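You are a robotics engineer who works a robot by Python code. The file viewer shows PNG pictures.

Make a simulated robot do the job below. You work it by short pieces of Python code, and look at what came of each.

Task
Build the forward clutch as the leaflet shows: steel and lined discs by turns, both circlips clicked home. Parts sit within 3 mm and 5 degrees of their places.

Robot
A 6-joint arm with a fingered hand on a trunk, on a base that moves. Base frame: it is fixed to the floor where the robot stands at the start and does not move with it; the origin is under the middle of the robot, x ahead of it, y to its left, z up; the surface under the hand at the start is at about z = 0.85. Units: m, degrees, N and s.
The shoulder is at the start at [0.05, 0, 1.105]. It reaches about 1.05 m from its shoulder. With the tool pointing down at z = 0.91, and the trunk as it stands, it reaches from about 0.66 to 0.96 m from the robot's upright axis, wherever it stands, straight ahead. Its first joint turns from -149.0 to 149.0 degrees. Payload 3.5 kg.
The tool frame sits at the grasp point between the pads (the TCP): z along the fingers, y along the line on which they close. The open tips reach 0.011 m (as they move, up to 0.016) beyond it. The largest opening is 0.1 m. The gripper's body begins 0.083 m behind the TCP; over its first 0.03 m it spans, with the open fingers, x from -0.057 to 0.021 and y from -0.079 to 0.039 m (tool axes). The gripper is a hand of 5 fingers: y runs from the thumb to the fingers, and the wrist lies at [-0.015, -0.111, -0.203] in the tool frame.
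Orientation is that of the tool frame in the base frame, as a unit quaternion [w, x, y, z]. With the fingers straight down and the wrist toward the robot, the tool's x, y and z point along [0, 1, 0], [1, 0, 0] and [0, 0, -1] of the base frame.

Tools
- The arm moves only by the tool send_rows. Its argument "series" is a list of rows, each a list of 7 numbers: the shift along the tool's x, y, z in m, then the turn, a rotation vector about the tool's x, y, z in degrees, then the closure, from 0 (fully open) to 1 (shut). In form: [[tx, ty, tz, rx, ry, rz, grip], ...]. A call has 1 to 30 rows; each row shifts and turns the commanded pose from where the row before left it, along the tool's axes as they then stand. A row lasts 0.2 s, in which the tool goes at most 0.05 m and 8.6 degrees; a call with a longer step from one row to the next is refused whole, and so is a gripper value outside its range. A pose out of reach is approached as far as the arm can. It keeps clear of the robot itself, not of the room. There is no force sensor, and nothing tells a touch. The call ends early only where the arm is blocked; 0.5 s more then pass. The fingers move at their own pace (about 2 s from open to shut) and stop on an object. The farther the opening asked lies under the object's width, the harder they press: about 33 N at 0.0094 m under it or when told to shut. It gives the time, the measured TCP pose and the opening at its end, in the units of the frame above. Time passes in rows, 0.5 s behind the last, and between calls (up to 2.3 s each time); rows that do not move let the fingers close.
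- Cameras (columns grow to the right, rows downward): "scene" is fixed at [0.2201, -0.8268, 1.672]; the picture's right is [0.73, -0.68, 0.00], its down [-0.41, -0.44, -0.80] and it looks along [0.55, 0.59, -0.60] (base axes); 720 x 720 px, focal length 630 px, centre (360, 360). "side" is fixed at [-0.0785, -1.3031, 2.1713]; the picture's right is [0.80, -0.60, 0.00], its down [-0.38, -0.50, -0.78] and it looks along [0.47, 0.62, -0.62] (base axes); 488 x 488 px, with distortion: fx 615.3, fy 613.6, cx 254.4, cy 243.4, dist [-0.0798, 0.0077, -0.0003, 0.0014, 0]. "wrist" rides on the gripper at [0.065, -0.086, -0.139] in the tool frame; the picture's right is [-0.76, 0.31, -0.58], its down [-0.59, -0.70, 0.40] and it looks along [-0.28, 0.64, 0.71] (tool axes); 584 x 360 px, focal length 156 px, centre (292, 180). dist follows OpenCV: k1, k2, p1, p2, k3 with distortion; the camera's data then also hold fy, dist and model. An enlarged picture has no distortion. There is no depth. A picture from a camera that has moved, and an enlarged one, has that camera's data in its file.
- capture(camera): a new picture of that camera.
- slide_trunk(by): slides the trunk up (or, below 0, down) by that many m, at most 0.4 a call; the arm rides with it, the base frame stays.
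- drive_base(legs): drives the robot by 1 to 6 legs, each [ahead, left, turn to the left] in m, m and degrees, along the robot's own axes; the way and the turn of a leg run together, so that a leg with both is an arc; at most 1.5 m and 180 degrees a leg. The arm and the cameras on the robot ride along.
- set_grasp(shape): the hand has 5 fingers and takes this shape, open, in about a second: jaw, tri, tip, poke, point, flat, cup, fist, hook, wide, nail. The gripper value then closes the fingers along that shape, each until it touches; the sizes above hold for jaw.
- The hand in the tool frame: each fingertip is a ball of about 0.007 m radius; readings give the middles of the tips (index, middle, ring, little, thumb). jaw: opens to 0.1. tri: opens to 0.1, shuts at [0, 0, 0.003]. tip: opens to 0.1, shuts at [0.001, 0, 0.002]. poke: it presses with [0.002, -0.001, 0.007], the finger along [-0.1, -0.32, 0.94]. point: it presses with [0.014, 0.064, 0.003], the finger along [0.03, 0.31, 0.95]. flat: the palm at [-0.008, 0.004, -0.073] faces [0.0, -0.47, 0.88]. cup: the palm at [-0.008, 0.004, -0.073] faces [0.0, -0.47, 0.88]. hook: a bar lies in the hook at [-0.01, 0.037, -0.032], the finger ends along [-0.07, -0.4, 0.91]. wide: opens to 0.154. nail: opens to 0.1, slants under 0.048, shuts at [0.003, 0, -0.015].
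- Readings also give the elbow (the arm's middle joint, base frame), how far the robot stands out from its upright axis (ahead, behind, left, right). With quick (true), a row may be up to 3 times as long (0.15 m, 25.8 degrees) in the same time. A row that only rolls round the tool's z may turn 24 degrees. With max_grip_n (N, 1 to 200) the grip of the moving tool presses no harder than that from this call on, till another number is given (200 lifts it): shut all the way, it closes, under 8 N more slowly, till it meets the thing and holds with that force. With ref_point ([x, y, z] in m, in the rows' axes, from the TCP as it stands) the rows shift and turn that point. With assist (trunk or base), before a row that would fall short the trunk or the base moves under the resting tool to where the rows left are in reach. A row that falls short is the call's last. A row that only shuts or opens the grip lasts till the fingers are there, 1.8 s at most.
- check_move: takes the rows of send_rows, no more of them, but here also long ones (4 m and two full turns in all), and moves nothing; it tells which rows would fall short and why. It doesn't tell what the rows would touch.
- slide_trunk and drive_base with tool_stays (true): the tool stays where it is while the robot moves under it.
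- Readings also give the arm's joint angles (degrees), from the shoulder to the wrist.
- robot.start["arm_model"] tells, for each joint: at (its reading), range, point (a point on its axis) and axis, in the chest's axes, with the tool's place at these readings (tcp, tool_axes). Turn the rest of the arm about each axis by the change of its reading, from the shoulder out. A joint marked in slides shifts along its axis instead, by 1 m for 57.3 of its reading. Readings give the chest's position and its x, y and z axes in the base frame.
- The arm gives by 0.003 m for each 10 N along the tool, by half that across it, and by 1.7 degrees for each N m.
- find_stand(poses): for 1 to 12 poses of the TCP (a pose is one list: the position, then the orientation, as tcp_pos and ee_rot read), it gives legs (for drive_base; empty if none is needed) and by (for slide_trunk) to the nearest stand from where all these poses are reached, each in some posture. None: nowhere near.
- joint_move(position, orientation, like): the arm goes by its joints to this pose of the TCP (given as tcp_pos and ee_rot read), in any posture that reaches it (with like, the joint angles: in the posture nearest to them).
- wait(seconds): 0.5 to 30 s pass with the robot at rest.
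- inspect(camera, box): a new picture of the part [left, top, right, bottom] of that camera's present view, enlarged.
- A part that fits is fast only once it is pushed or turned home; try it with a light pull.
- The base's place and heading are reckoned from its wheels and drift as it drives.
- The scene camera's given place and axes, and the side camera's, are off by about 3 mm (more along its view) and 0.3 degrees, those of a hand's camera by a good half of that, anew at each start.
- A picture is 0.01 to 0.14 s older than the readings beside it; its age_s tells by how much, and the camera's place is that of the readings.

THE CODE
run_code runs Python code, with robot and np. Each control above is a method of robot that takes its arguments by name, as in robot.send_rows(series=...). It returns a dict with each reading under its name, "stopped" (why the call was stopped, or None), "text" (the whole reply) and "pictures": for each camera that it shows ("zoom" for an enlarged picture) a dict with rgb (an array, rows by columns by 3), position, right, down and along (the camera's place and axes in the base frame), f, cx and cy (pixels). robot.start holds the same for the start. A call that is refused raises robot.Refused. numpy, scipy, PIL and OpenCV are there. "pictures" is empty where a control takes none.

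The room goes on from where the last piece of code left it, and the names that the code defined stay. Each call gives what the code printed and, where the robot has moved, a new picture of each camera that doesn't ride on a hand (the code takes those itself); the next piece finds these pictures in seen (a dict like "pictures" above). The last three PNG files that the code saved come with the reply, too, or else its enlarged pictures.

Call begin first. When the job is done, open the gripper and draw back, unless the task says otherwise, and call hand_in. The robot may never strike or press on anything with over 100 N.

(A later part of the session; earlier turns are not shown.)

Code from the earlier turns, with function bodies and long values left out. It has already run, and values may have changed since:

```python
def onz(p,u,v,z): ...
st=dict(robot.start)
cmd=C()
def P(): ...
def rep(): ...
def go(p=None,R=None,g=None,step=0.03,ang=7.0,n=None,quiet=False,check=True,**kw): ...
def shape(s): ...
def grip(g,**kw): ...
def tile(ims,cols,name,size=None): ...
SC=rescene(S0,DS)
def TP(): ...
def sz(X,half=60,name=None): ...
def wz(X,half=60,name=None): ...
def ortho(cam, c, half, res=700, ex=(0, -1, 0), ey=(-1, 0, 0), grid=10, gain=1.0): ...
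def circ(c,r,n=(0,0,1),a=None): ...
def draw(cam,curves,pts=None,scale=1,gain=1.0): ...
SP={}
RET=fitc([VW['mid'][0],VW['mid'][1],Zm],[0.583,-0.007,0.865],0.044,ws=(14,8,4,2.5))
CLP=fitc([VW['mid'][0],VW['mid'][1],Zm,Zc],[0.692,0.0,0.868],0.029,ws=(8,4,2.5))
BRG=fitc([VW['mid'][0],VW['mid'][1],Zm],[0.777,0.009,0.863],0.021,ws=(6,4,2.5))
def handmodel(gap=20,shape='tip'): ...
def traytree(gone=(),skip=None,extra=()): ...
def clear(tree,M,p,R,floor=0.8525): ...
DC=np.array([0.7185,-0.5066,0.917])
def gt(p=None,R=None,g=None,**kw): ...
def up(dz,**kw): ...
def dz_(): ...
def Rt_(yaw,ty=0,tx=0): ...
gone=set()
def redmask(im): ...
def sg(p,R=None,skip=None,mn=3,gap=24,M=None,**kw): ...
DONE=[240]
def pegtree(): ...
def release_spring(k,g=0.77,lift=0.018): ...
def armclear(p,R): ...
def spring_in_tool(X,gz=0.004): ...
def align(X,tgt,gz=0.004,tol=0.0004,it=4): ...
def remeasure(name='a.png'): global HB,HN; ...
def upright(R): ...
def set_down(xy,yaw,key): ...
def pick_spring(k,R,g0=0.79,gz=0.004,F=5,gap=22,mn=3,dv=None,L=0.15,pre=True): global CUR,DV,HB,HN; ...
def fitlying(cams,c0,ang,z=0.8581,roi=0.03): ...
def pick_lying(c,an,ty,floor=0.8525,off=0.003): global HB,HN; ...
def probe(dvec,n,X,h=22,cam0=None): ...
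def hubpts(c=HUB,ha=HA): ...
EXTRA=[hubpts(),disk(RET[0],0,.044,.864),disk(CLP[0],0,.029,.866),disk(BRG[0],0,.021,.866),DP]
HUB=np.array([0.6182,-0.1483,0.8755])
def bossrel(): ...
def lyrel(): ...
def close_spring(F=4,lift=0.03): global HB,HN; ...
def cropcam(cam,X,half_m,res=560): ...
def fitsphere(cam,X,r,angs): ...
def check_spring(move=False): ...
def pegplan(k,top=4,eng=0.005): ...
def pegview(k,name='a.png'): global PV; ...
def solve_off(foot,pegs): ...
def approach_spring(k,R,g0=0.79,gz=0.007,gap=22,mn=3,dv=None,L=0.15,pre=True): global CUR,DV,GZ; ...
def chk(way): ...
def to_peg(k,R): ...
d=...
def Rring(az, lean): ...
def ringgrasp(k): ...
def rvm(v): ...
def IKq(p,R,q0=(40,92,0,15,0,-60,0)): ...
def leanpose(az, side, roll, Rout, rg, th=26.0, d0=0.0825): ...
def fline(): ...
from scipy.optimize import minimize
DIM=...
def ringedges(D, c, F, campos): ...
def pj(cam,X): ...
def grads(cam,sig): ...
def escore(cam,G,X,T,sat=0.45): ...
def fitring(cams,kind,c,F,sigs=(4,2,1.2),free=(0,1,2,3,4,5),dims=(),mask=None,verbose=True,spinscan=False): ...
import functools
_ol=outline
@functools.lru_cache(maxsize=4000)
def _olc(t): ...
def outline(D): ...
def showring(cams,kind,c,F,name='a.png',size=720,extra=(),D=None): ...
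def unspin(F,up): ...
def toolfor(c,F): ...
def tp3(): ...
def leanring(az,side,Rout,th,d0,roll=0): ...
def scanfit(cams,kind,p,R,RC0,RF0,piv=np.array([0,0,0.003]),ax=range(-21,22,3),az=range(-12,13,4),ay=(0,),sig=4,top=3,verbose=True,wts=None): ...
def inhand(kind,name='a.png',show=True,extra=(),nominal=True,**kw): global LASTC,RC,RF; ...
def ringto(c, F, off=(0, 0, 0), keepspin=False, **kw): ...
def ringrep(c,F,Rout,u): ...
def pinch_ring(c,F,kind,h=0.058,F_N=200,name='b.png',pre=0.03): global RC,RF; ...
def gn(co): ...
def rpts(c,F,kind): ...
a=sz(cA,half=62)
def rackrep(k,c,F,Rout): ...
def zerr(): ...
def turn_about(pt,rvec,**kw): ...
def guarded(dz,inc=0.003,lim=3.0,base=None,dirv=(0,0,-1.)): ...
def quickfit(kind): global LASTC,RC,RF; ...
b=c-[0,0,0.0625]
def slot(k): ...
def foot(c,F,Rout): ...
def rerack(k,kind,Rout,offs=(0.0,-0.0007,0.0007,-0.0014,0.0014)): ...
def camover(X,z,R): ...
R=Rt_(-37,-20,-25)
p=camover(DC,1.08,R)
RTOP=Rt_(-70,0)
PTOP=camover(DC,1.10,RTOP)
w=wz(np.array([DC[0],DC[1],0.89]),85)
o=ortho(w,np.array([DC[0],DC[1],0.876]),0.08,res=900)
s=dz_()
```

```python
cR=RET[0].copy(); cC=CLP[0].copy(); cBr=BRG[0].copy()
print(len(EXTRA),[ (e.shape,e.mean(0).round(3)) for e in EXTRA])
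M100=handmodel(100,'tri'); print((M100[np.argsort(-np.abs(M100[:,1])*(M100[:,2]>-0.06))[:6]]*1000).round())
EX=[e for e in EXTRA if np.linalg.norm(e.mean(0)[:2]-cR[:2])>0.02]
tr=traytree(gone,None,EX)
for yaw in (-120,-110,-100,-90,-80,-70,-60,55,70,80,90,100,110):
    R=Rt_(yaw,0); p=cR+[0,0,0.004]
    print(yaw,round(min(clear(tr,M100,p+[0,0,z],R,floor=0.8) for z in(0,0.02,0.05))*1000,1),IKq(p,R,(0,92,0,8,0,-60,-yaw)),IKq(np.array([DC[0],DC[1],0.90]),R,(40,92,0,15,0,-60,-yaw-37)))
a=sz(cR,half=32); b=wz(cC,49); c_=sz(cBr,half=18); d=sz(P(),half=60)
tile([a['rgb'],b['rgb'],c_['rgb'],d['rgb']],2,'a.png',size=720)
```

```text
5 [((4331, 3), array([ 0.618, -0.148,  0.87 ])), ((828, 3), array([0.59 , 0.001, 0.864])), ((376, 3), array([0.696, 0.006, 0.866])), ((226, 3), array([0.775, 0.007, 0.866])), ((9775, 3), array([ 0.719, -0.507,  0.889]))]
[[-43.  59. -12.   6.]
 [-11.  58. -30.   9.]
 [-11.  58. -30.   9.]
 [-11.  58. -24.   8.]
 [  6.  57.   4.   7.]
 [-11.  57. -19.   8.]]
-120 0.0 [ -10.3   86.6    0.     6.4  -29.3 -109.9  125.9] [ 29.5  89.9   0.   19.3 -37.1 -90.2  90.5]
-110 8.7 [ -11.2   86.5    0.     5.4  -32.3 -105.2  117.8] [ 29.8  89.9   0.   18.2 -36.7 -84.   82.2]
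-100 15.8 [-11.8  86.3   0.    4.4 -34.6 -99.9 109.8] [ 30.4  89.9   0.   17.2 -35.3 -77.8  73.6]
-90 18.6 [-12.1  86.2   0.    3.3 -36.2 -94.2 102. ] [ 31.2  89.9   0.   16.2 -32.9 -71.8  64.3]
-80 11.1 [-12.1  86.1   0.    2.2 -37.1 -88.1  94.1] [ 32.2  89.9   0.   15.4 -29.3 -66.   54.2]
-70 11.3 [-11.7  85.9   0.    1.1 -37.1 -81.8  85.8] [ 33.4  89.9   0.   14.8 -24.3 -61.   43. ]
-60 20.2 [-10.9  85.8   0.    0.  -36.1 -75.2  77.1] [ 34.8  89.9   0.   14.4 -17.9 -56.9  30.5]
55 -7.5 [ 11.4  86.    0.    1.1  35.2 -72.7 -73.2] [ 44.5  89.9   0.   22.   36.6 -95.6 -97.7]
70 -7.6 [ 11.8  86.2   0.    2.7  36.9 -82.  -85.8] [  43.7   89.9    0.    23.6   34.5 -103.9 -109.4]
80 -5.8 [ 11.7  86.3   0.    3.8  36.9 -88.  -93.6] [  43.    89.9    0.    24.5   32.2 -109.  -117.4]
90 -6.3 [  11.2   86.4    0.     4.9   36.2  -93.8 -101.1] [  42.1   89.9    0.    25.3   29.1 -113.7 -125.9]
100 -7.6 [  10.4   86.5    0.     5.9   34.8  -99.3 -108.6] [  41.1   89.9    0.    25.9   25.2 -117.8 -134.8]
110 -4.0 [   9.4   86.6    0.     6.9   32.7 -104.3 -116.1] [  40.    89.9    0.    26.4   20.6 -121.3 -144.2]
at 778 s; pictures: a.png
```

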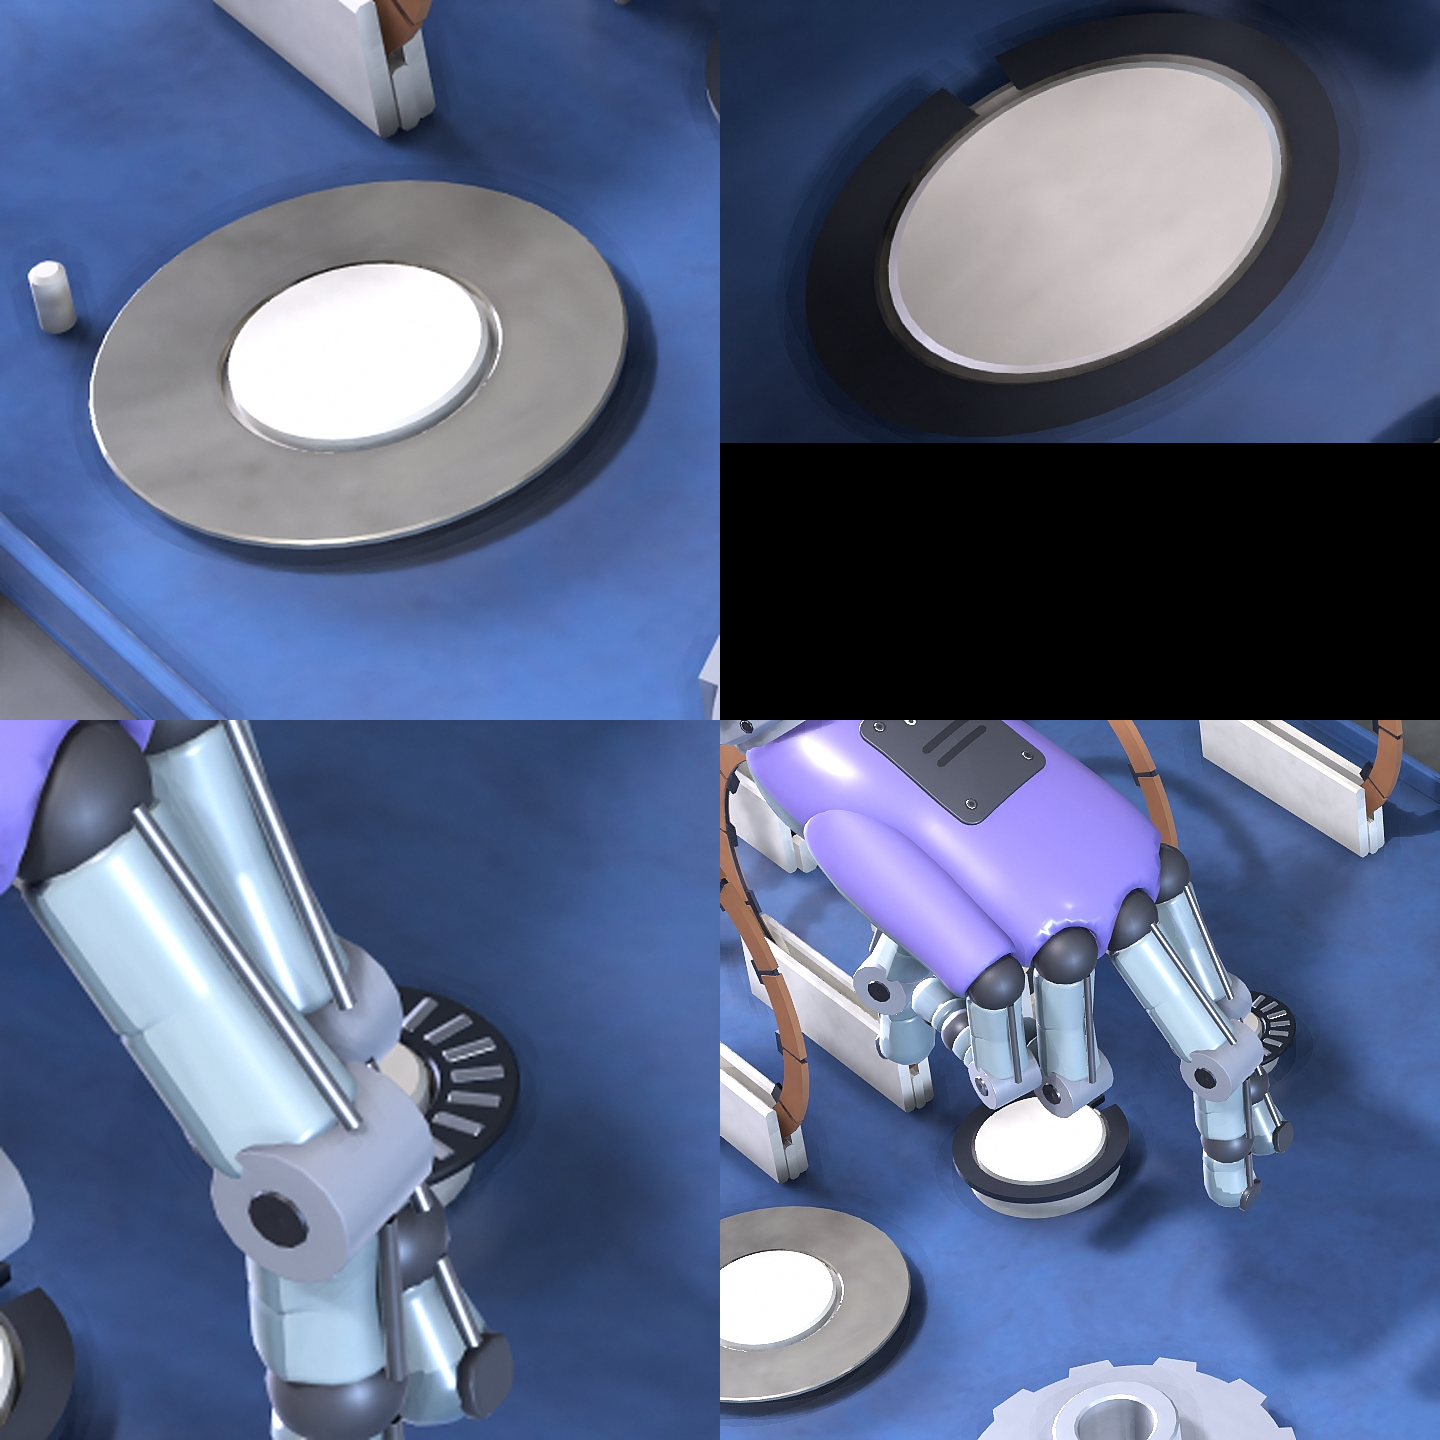

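```python
_ol_t=_ol
def _ol2(D):
    if 'Rt' in D: return _ol_t(D)
    a=np.radians(np.arange(0,360,2.5)); e=np.c_[np.cos(a),np.sin(a)]
    return np.vstack([D['Ro']*e,D['Ri']*e]),np.vstack([e,-e])
@functools.lru_cache(maxsize=4000)
def _olc(t): return _ol2(dict(t))
DIM['R']=dict(Ri=0.0225,Ro=0.0435,t=0.002); DIM['C']=dict(Ri=0.022,Ro=0.0285,t=0.003); DIM['B']=dict(Ri=0.0105,Ro=0.021,t=0.002)
RR70=Rt_(-70,0)
sR=sz(cR,half=36)
Mtri=np.vstack([m for m in M100 if not(m[0]<-0.02 and m[2]>-0.04 and m[1]>0.035)])
sg(cR+[0,0,0.10],RR70,M=Mtri,mn=8); sg(cR+[0,0,0.04],RR70,M=Mtri,mn=8,step=0.015); rep()
w=wz(cR,80); I3=np.eye(3)
c,F,D_=fitring([sR,w],'R',cR-[0,0,0.001],I3,sigs=(4,2,1.2),free=(0,1,2))
c,F,D_=fitring([sR,w],'R',c,I3,sigs=(1.5,1.0),free=(0,1,2),dims=('Ri','Ro','t'))
showring([sR,w],'R',c,F,D=D_,size=900)
cR2=c.copy()
```

```text
t 780.8 tcp [0.5854 0.0023 0.9071] err mm [-3.9  0.5  6.1] rot err [-0.17  0.32 -0.19] gap 0.0994 q [-11.9, 90.7, 0.0, 0.9, -36.7, -86.0, 83.1] trunk [-0.6, 0.11] stop None
ring c [ 0.5895 -0.0005  0.8627] n [0. 0. 1.] score 0.775 {}
ring c [ 0.5896 -0.      0.8637] n [0. 0. 1.] score 0.864 {'Ri': np.float64(21.93), 'Ro': np.float64(43.24), 't': np.float64(-0.05)}
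at 781 s; pictures: scene, side, a.png
```

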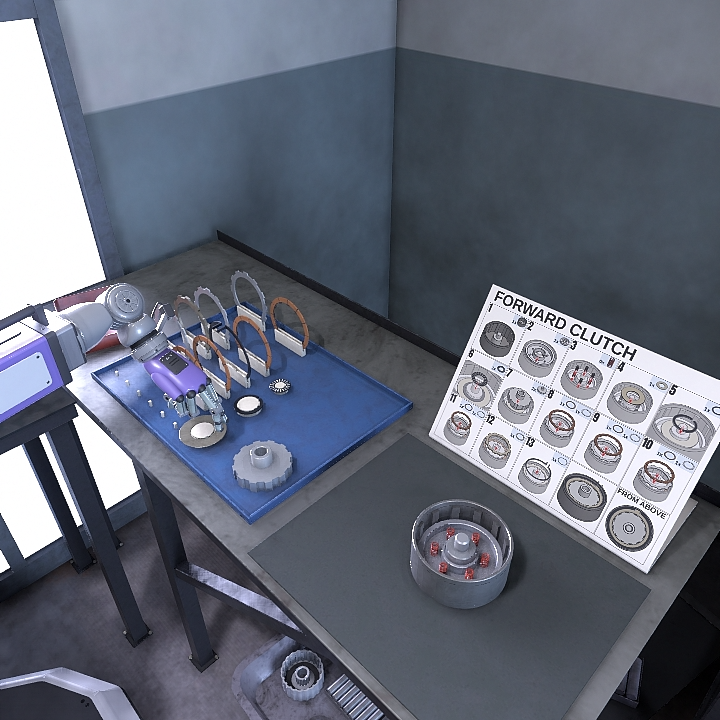

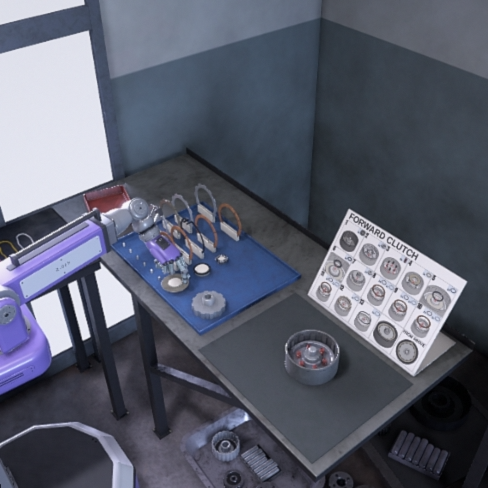

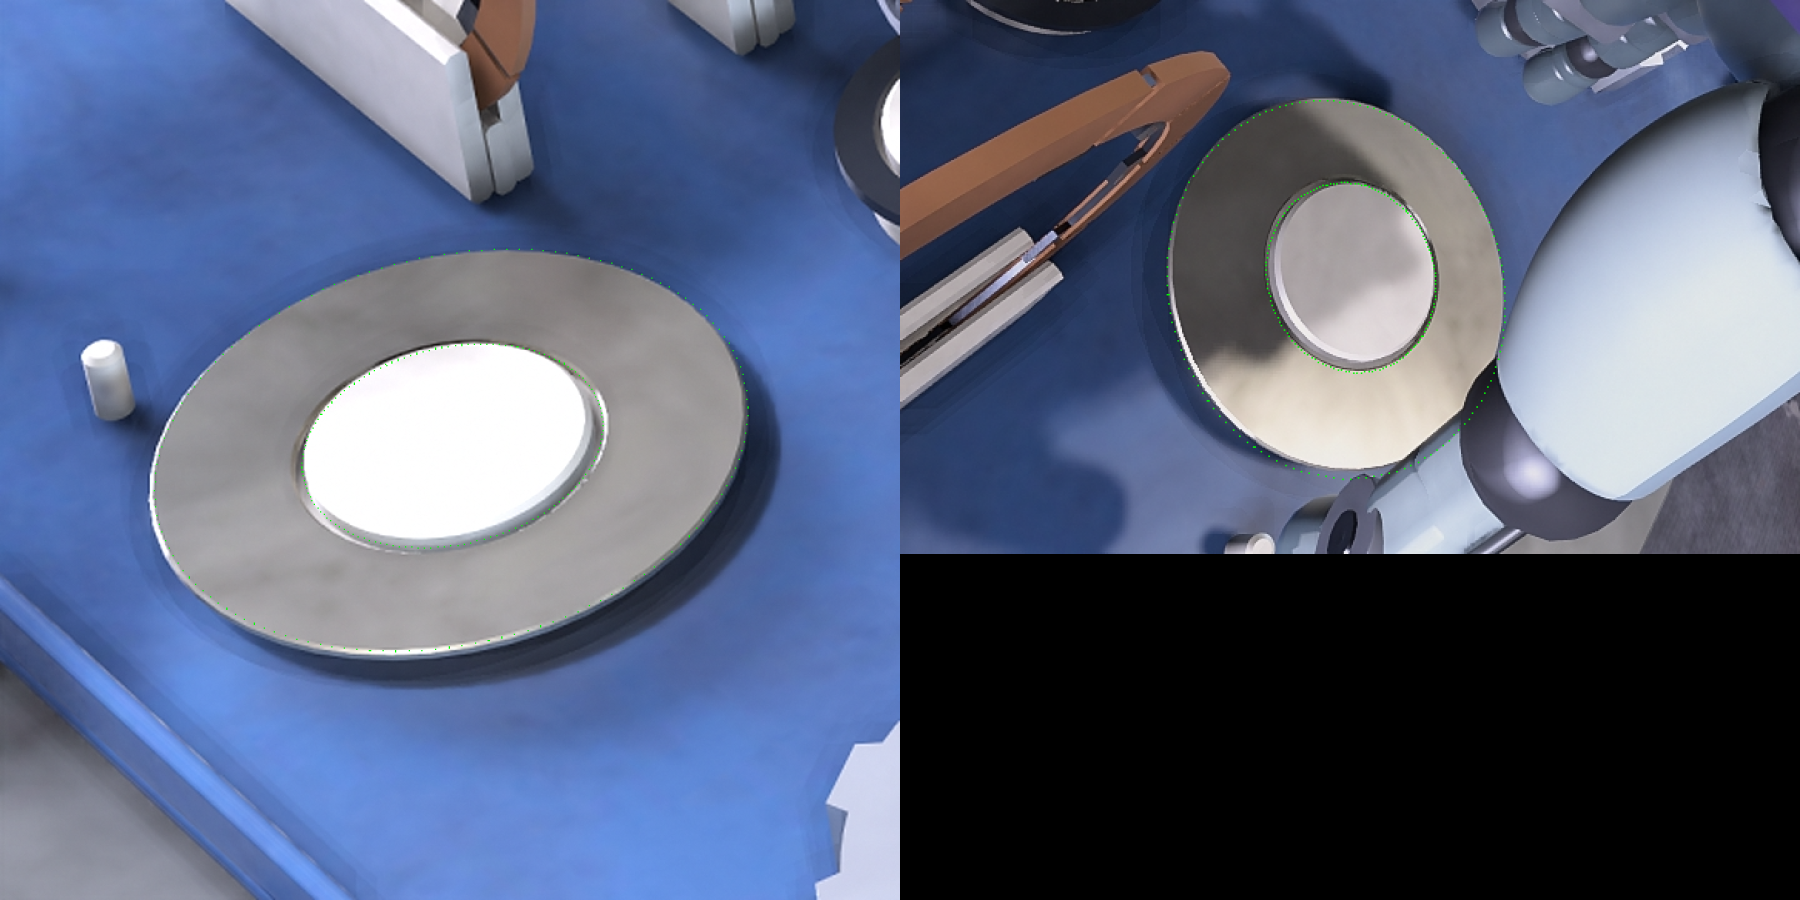

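```python
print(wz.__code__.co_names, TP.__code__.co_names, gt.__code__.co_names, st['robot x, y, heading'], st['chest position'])
DIM['R']=dict(Ri=0.0225,Ro=0.0435,t=0.0015)
c,F,D_=fitring([sR],'R',cR-[0,0,0.0005],I3,sigs=(3,1.5,1.0),free=(0,1))
c,F,D_=fitring([sR],'R',c,I3,sigs=(1.2,1.0),free=(0,1),dims=('Ri','Ro'))
cR2=c.copy(); DIM['R'].update(Ri=float(D_['Ri']),Ro=float(D_['Ro']))
def handoff(w,objs,sigs=(4,2,1.2),rot=False,verbose=True):
    pos=np.array(w['position']); E=[ringedges(D,c,F,pos) for D,c,F in objs]
    X=np.vstack([e[0] for e in E]); T=np.vstack([e[1] for e in E]); x=np.zeros(3)
    for sig in sigs:
        G=grads(w,sig)
        r=minimize(lambda d:-escore(w,G,X-d*1e-3,T),x,method='Nelder-Mead',options=dict(initial_simplex=np.vstack([x,x+np.eye(3)*sig*0.35]),xatol=0.03,fatol=1e-4)); x=r.x
    if verbose: print('hand off',x.round(1),'score %.3f'%-r.fun)
    return x*1e-3
d=handoff(w,[(DIM['R'],cR2,I3)])
w_=dict(w); w_['position']=np.array(w['position'])+d
showring([sR,w_],'R',cR2,I3,size=900)
print('err',(P()-cmd.p)*1000,'true-cmd',(TP()[0]+d-cmd.p)*1000,'read-true',(P()-TP()[0]-d)*1000)
```

```text
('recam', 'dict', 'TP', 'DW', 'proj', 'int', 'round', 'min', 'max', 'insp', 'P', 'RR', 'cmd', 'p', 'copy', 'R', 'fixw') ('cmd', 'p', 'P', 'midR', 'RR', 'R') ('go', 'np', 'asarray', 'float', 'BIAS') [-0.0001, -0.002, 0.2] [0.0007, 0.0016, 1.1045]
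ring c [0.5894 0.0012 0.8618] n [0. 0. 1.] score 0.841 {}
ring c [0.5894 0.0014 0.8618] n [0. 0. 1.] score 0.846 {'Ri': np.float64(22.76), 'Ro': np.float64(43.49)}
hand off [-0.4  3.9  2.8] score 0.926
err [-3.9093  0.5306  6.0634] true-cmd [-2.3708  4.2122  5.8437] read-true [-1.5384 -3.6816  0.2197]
at 781 s; pictures: a.png
```

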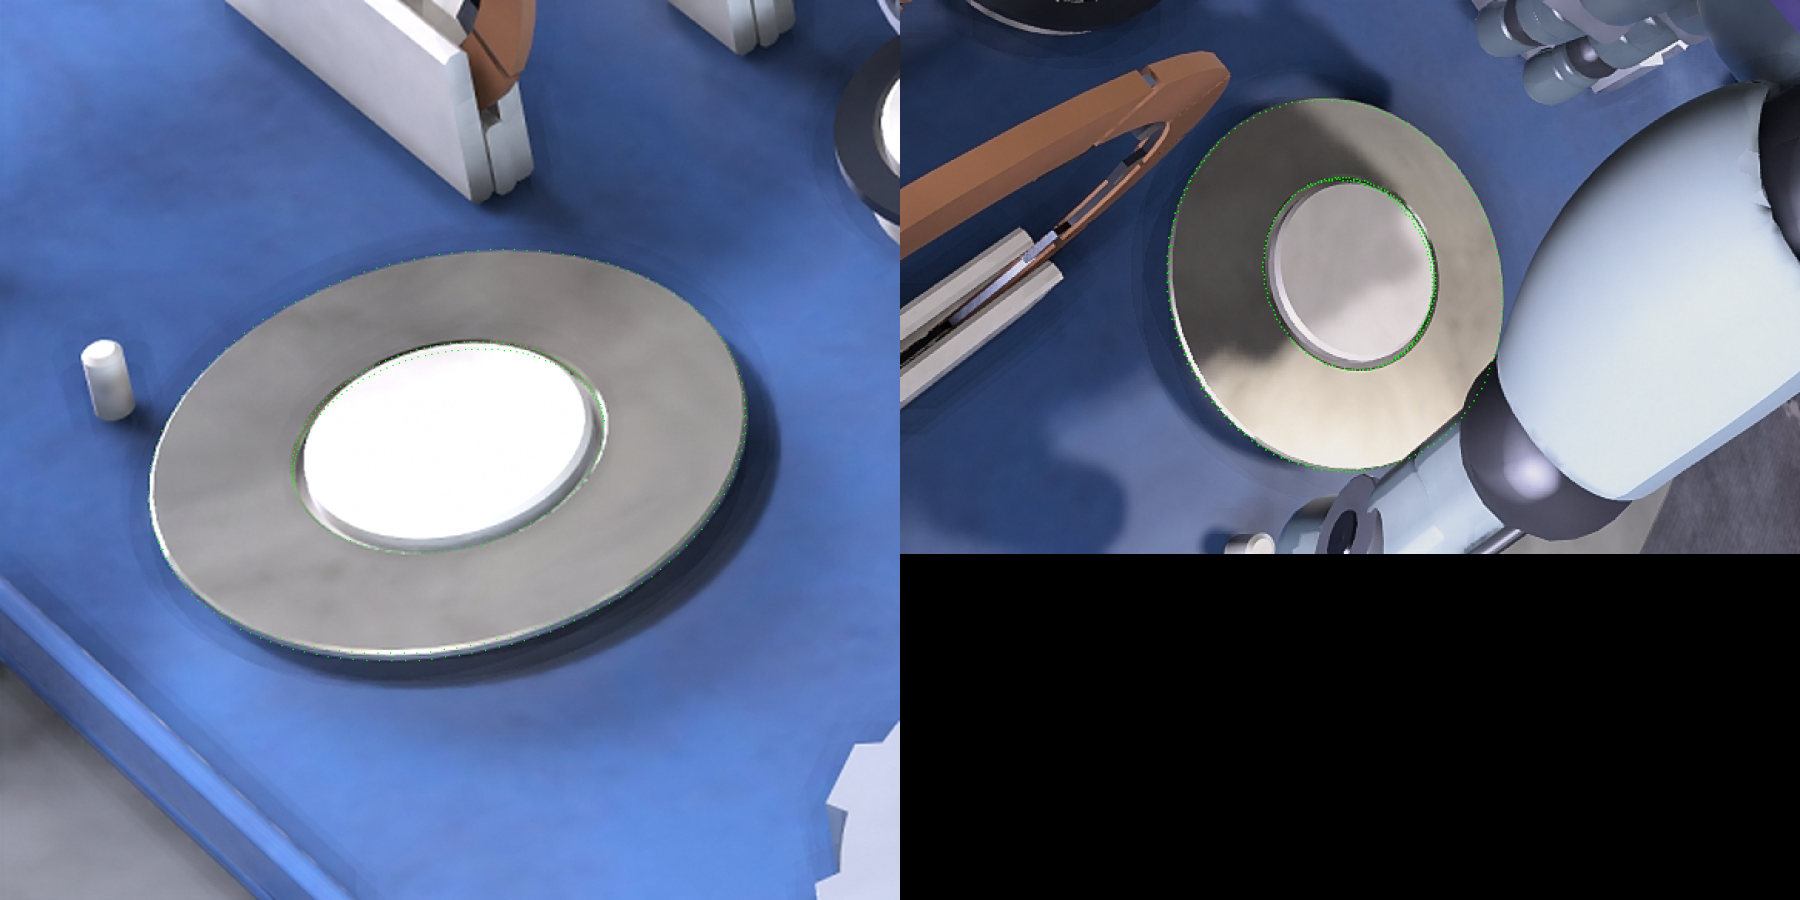

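```python
def intool(kind,c,F=I3,half=80,sigs=(4,2,1.2),D=None,name=None):
    # place of a static part in the tool frame, from the wrist view alone
    p,R=TP(); w=wz(c-HO,half); w_=dict(w); w_['position']=np.array(w['position'])+HO
    d=handoff(w_,[(D or DIM[kind],c,F)],sigs=sigs,verbose=False); HO[:]=HO+d
    w_['position']=w_['position']+d
    v=R.T@(c-p-HO); print('in tool',(v*1000).round(1),'HO',(HO*1000).round(1))
    global LASTW; LASTW=w_
    return v
HO=d.copy()
def servo(kind,c,want,tol=0.0006,n=3,step=0.006,**kw):
    for i in range(n):
        v=intool(kind,c,**kw); e=v-np.array(want)
        if np.abs(e).max()<tol: break
        go(cmd.p+cmd.R@e*(1 if np.linalg.norm(e)>0.003 else 0.8),step=step,quiet=True)
    return v
servo('R',cR2,[0,-0.001,0.012],n=2)
grip(0.04); print(tp3(),st['finger_gap'])
servo('R',cR2,[0,-0.001,0.008],n=2)
v=intool('R',cR2)
def truetips(dz=0.002):
    p,R=TP(); return np.array([p+HO+R@(np.array(t)+[0,0,dz]) for t in np.array(st['fingertips'])[[0,1,4]]])
s=sz(cR,half=42)
def balls(cam,T,r=0.007): return np.vstack([circ(t,r,(t-np.array(cam['position']))/np.linalg.norm(t-np.array(cam['position']))) for t in T])
showring([s],'R',cR2,I3,extra=[balls(s,truetips())],size=900,name='a.png')
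showring([LASTW],'R',cR2,I3,extra=[balls(LASTW,truetips())],size=900,name='b.png')
```

```text
in tool [ 0.9  5.9 46. ] HO [-0.7  4.7  3.7]
in tool [-1.2 -1.2 12.4] HO [0.1 5.1 3.4]
[[9.2, 54.0, 1.4], [-9.7, 54.9, 3.3], [0.6, -57.8, 1.9]] 0.0979
in tool [-0.7 -0.  12.9] HO [-0.3  6.2  3.4]
in tool [ 0.7 -0.8 11.4] HO [-0.8  5.1  5.2]
in tool [ 0.1 -0.2 10.4] HO [-0.7  5.8  6.7]
at 786 s; pictures: scene, side, a.png, b.png
```

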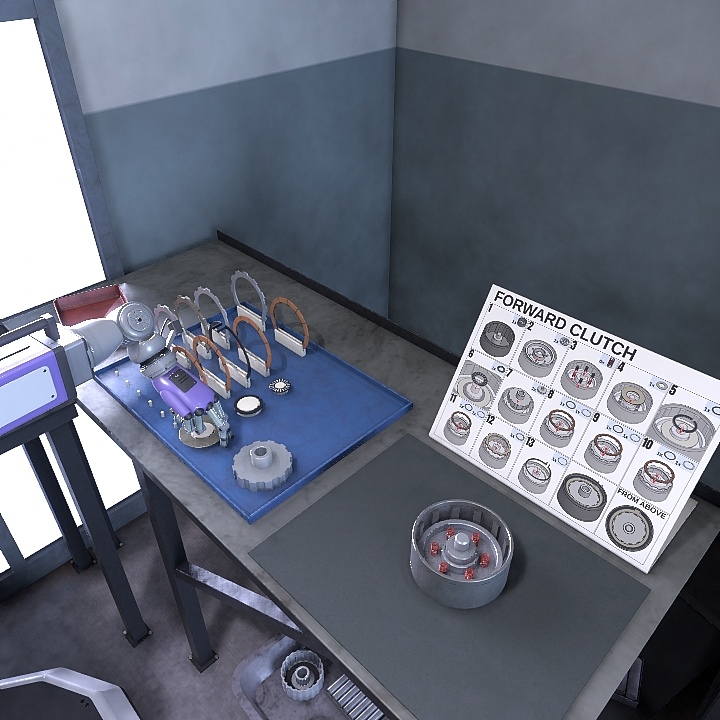

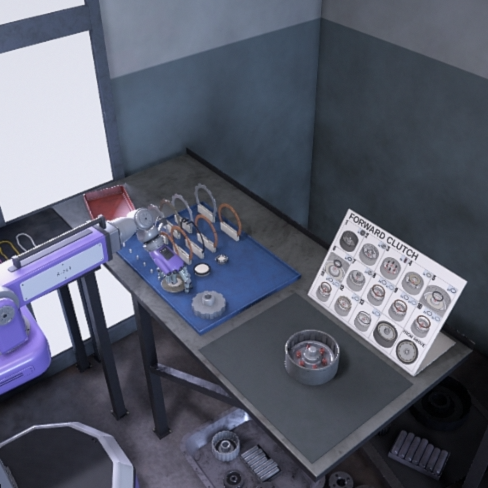

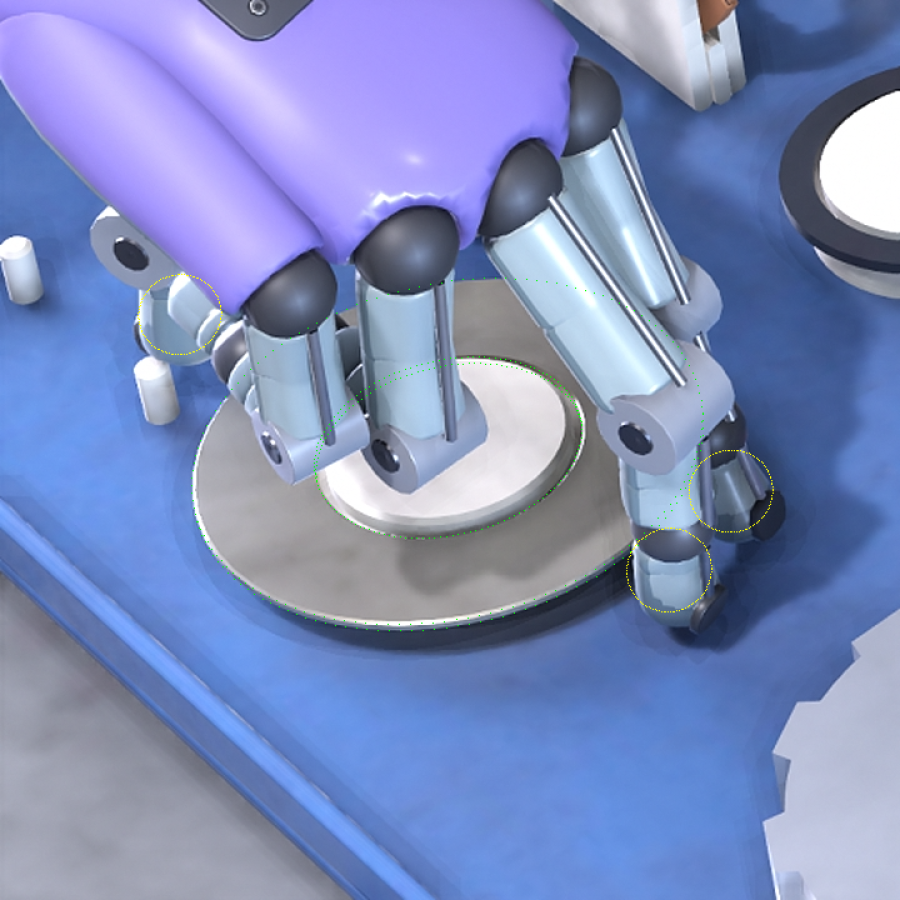

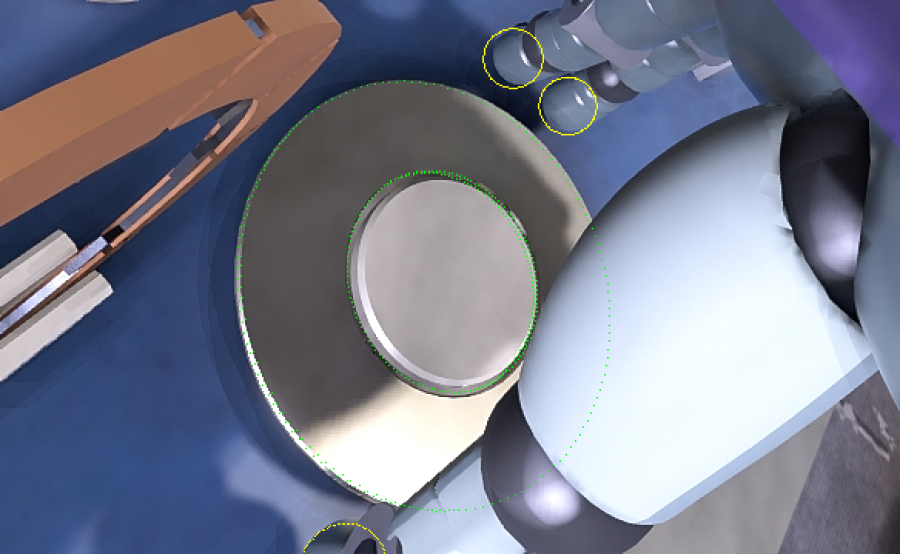

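```python
rep(); print(cmd.p)
p,R=TP(); camp=p+R@np.array([0.065,-0.086,-0.139]); print(camp)
a=sz(camp-[0,0,0.015],half=30); b=sz(truetips()[1],half=16)
r=robot.inspect(camera='side',box=[130,215,210,295])['pictures']['zoom']
tile([a['rgb'],b['rgb'],r['rgb']],3,'a.png',size=640)
```

```text
t 785.5 tcp [ 0.5884 -0.004   0.8725] err mm [-3.5  1.7 14. ] rot err [ 2.04  0.94 -0.3 ] gap 0.0958 q [-10.1, 87.1, 0.0, 1.1, -34.5, -82.4, 83.7] trunk [-0.6, 0.11] stop None
[ 0.5919 -0.0057  0.8585]
[0.6233 0.0956 1.006 ]
at 786 s; pictures: a.png
```

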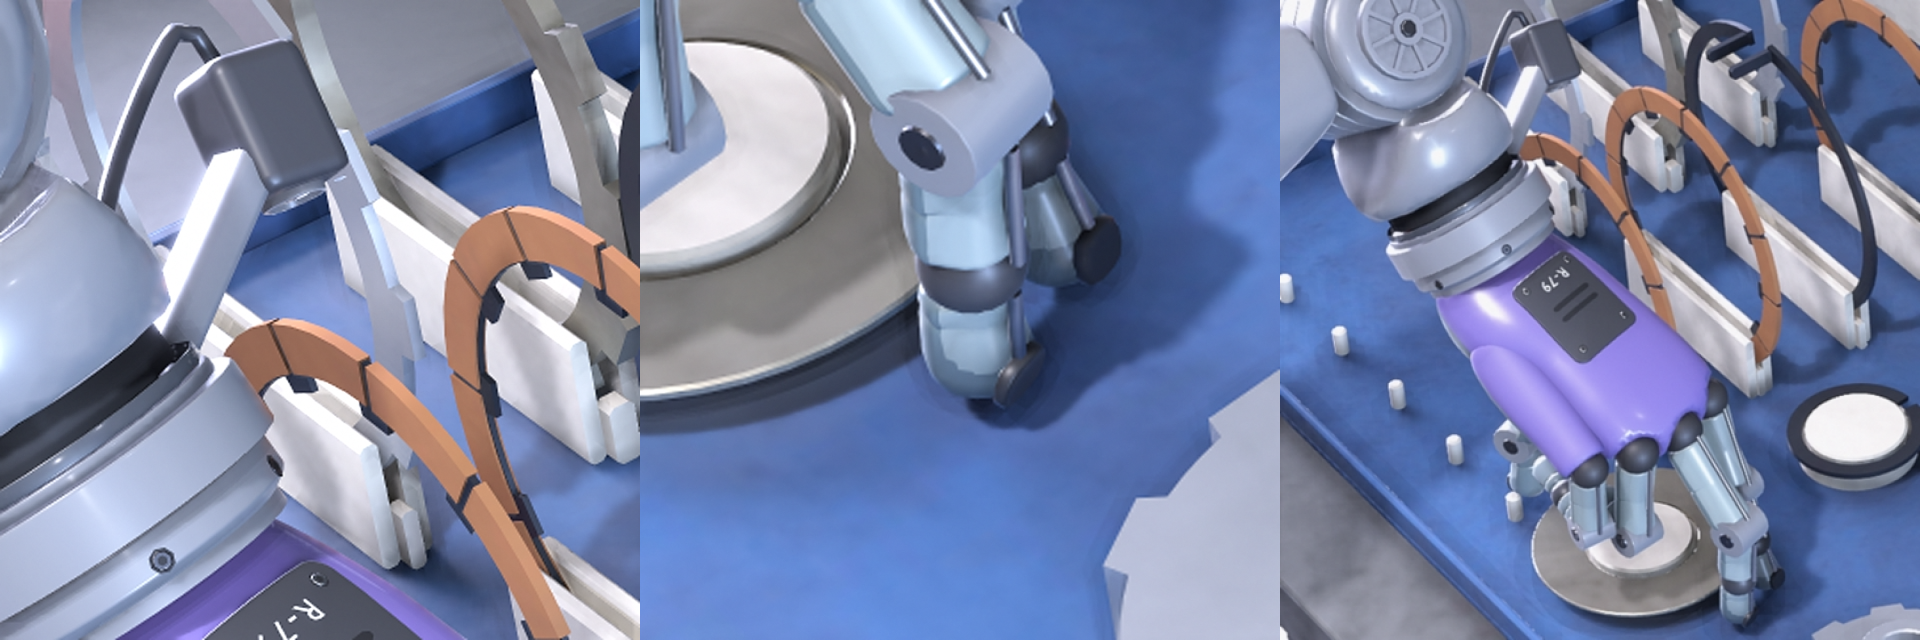

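```python
T=truetips(); print(T.round(4))
a=sz(T[2],half=16); b=wz(T[2]-HO,49)
for px in ((176,429),(163,418),(150,407)): print(onz(SC,px[0],px[1],0.8525).round(4))
up(0.010,step=0.004)
v=intool('R',cR2)
T2=truetips()
a2=sz(T[2],half=16); b2=sz(T[1],half=16)
tile([draw(a,[balls(a,T)]),b['rgb'],draw(a2,[balls(a2,T2)]),draw(b2,[balls(b2,T2)])],2,'a.png',size=640)
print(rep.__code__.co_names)
```

```text
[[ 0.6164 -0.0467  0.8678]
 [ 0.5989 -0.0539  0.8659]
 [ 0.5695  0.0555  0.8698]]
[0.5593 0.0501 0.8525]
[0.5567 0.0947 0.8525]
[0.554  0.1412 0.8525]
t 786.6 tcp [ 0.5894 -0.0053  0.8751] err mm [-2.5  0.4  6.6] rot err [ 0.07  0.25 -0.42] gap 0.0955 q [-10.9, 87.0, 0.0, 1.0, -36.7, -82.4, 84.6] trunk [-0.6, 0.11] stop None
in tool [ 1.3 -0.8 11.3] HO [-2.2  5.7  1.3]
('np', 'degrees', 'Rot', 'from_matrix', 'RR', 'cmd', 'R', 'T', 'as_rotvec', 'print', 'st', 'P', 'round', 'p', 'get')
at 787 s; pictures: scene, side, a.png
```

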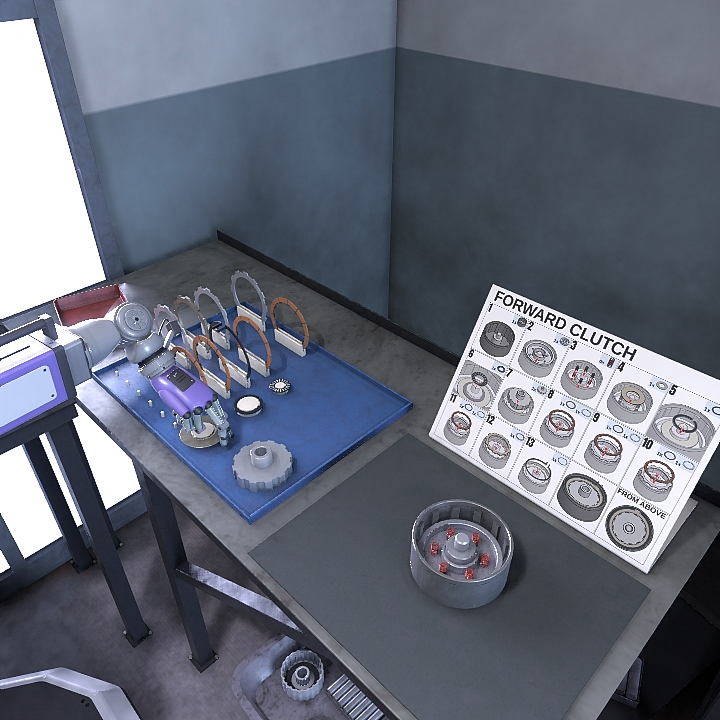

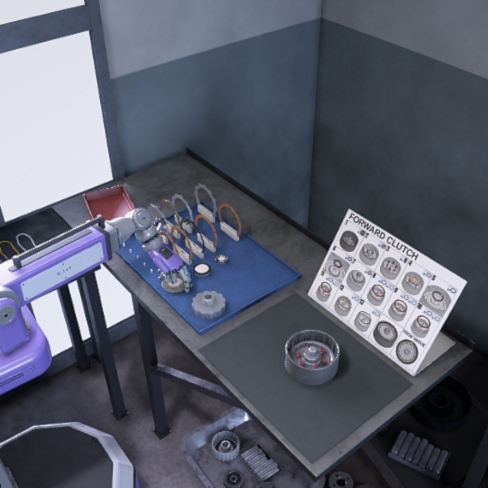

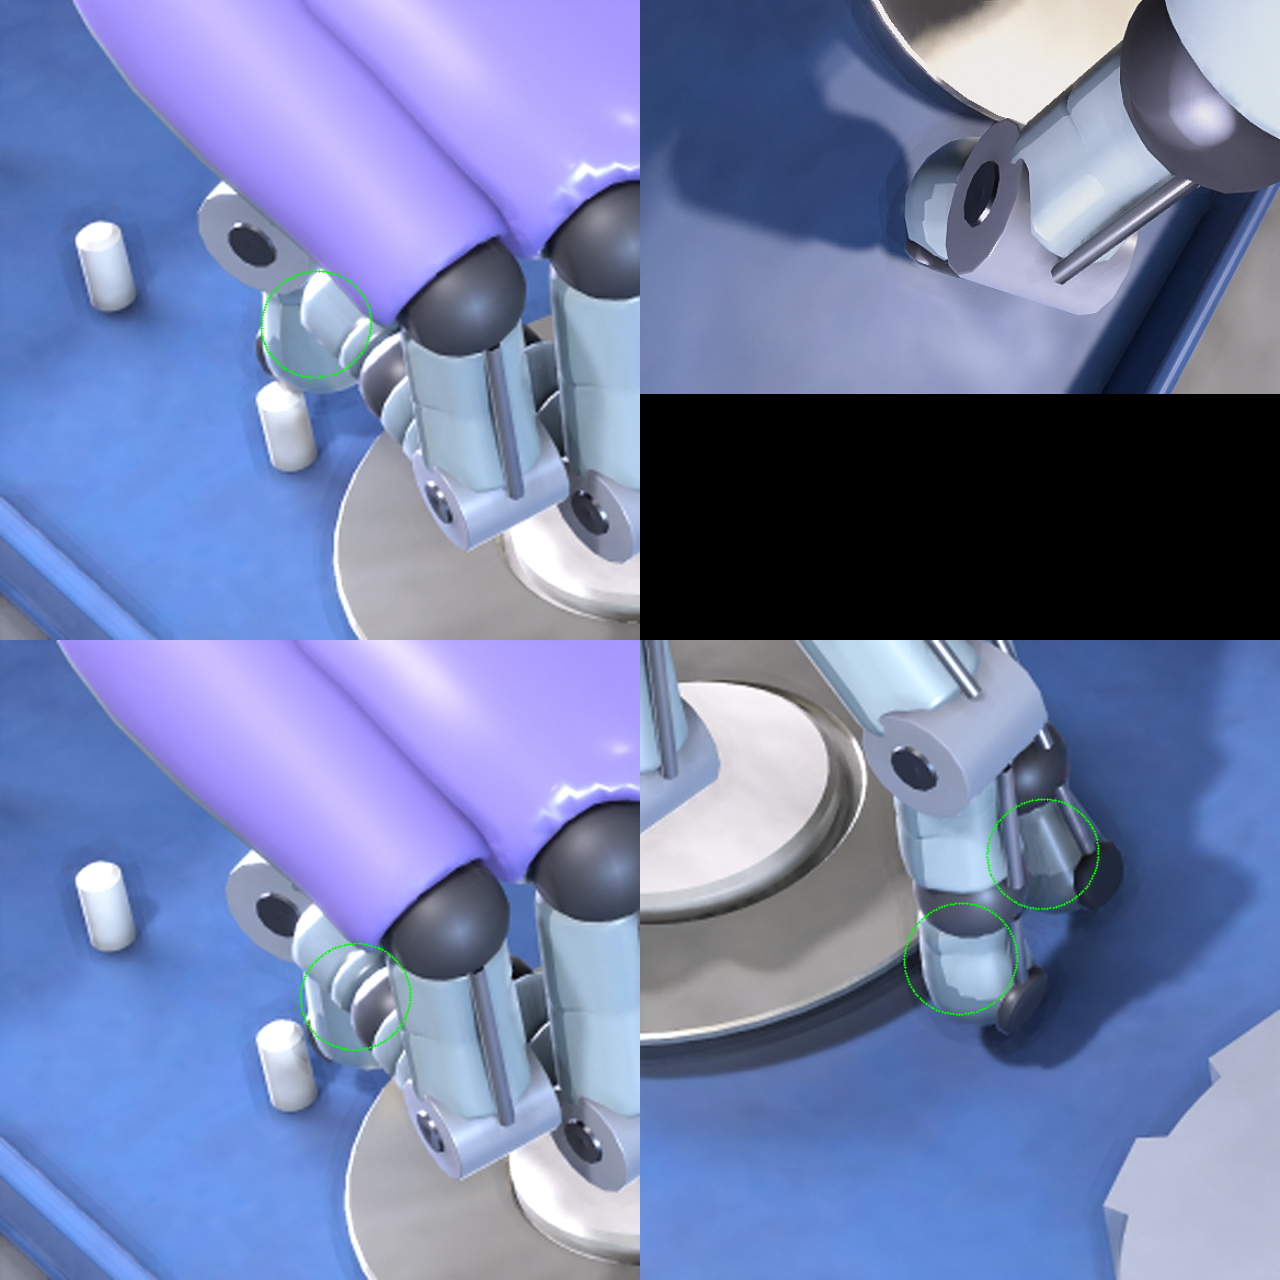

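```python
RR82=Rt_(-82,0)
up(0.008,quiet=True)
go(cmd.p,RR82,ang=4)
servo('R',cR2,[0,-0.001,0.013],n=2); rep()
servo('R',cR2,[0,-0.001,0.008],n=1); rep()
v=intool('R',cR2); print(tp3())
T=truetips()
s=sz(cR,half=42)
showring([s],'R',cR2,I3,extra=[balls(s,T)],size=900,name='a.png')
showring([LASTW],'R',cR2,I3,extra=[balls(LASTW,T)],size=900,name='b.png')
```

```text
t 788.3 tcp [ 0.5883 -0.0056  0.883 ] err mm [-3.6  0.1  6.5] rot err [-0.01  0.11 -0.09] gap 0.0955 q [-11.4, 88.0, 0.0, 2.2, -37.0, -90.5, 93.9] trunk [-0.6, 0.11] stop None
in tool [ 1.  -1.5 20. ] HO [-1.5  5.4  2.1]
in tool [-0.3  0.7 13.4] HO [-1.8  6.4  2.6]
t 789.5 tcp [ 0.5893 -0.0051  0.875 ] err mm [-3.5  1.4  5.9] rot err [-0.02  0.23  0.02] gap 0.0955 q [-11.3, 87.1, 0.0, 2.3, -37.0, -89.8, 94.3] trunk [-0.6, 0.11] stop None
in tool [-0.  -2.  11.3] HO [-1.3  5.2  1.1]
t 790.1 tcp [ 0.5887 -0.004   0.8722] err mm [-3.9  1.6  6.4] rot err [-0.02  0.23  0.02] gap 0.0955 q [-11.5, 86.8, 0.0, 2.3, -37.0, -89.6, 94.6] trunk [-0.6, 0.11] stop None
in tool [ 0.3 -0.6  8.8] HO [-1.5  5.5  1.7]
[[9.2, 54.0, 1.4], [-9.7, 54.9, 3.3], [-0.3, -56.7, 3.3]]
at 790 s; pictures: scene, side, a.png, b.png
```

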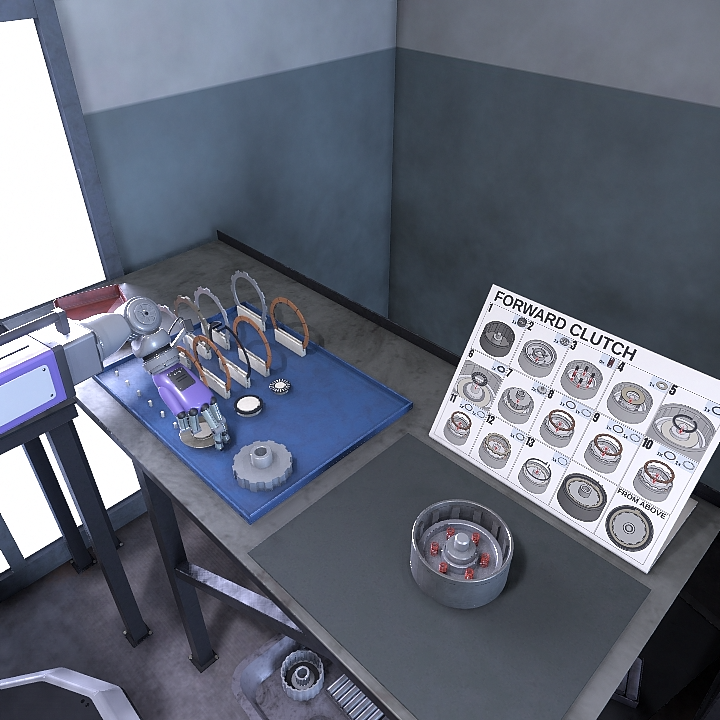

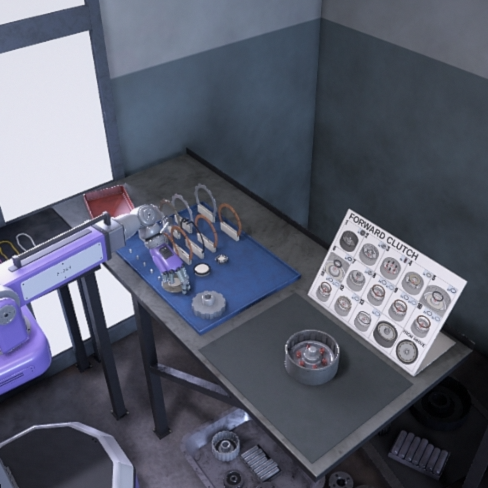

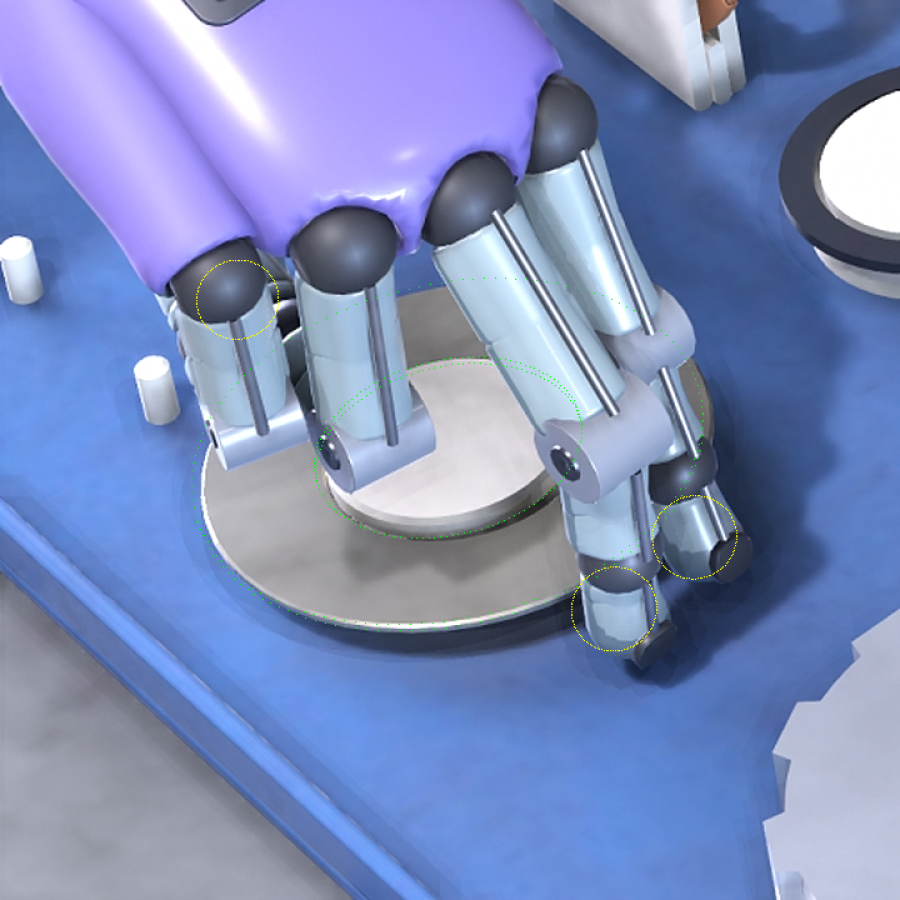

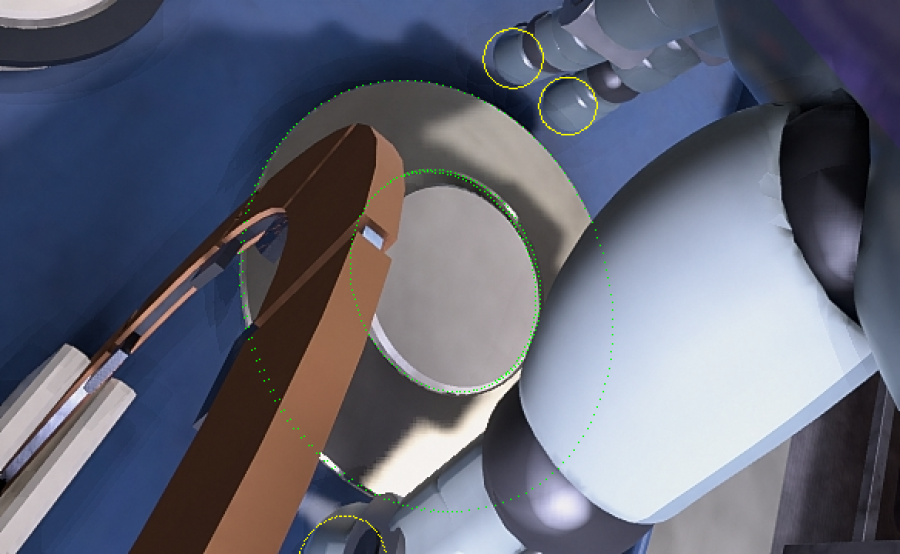

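```python
c,F,_=fitring([s],'R',cR2,I3,sigs=(3,1.5,1.0),free=(0,1)); HO[:2]+=(c-cR2)[:2]; cR2=c
guarded(0.0046,inc=0.0016,base=6.2,lim=1.8); rep()
v=intool('R',cR2)
T=truetips(); print(T.round(4))
s=sz(cR,half=42)
showring([s],'R',cR2,I3,extra=[balls(s,T)],size=900,name='a.png')
```

```text
ring c [0.5904 0.0006 0.8618] n [0. 0. 1.] score 0.554 {}
free [np.float64(-0.7), np.float64(-0.3), np.float64(-1.1)]
t 791.5 tcp [ 0.5879 -0.0036  0.8663] err mm [-4.7  2.   5.1] rot err [-0.02  0.23  0.02] gap 0.0955 q [-11.5, 86.2, 0.0, 2.3, -37.0, -89.2, 95.0] trunk [-0.6, 0.11] stop None
in tool [0.1 0.6 5.8] HO [-0.1  5.8  3.9]
[[ 0.6068 -0.051   0.8642]
 [ 0.5882 -0.0545  0.8624]
 [ 0.582   0.0573  0.8624]]
at 792 s; pictures: scene, side, a.png
```

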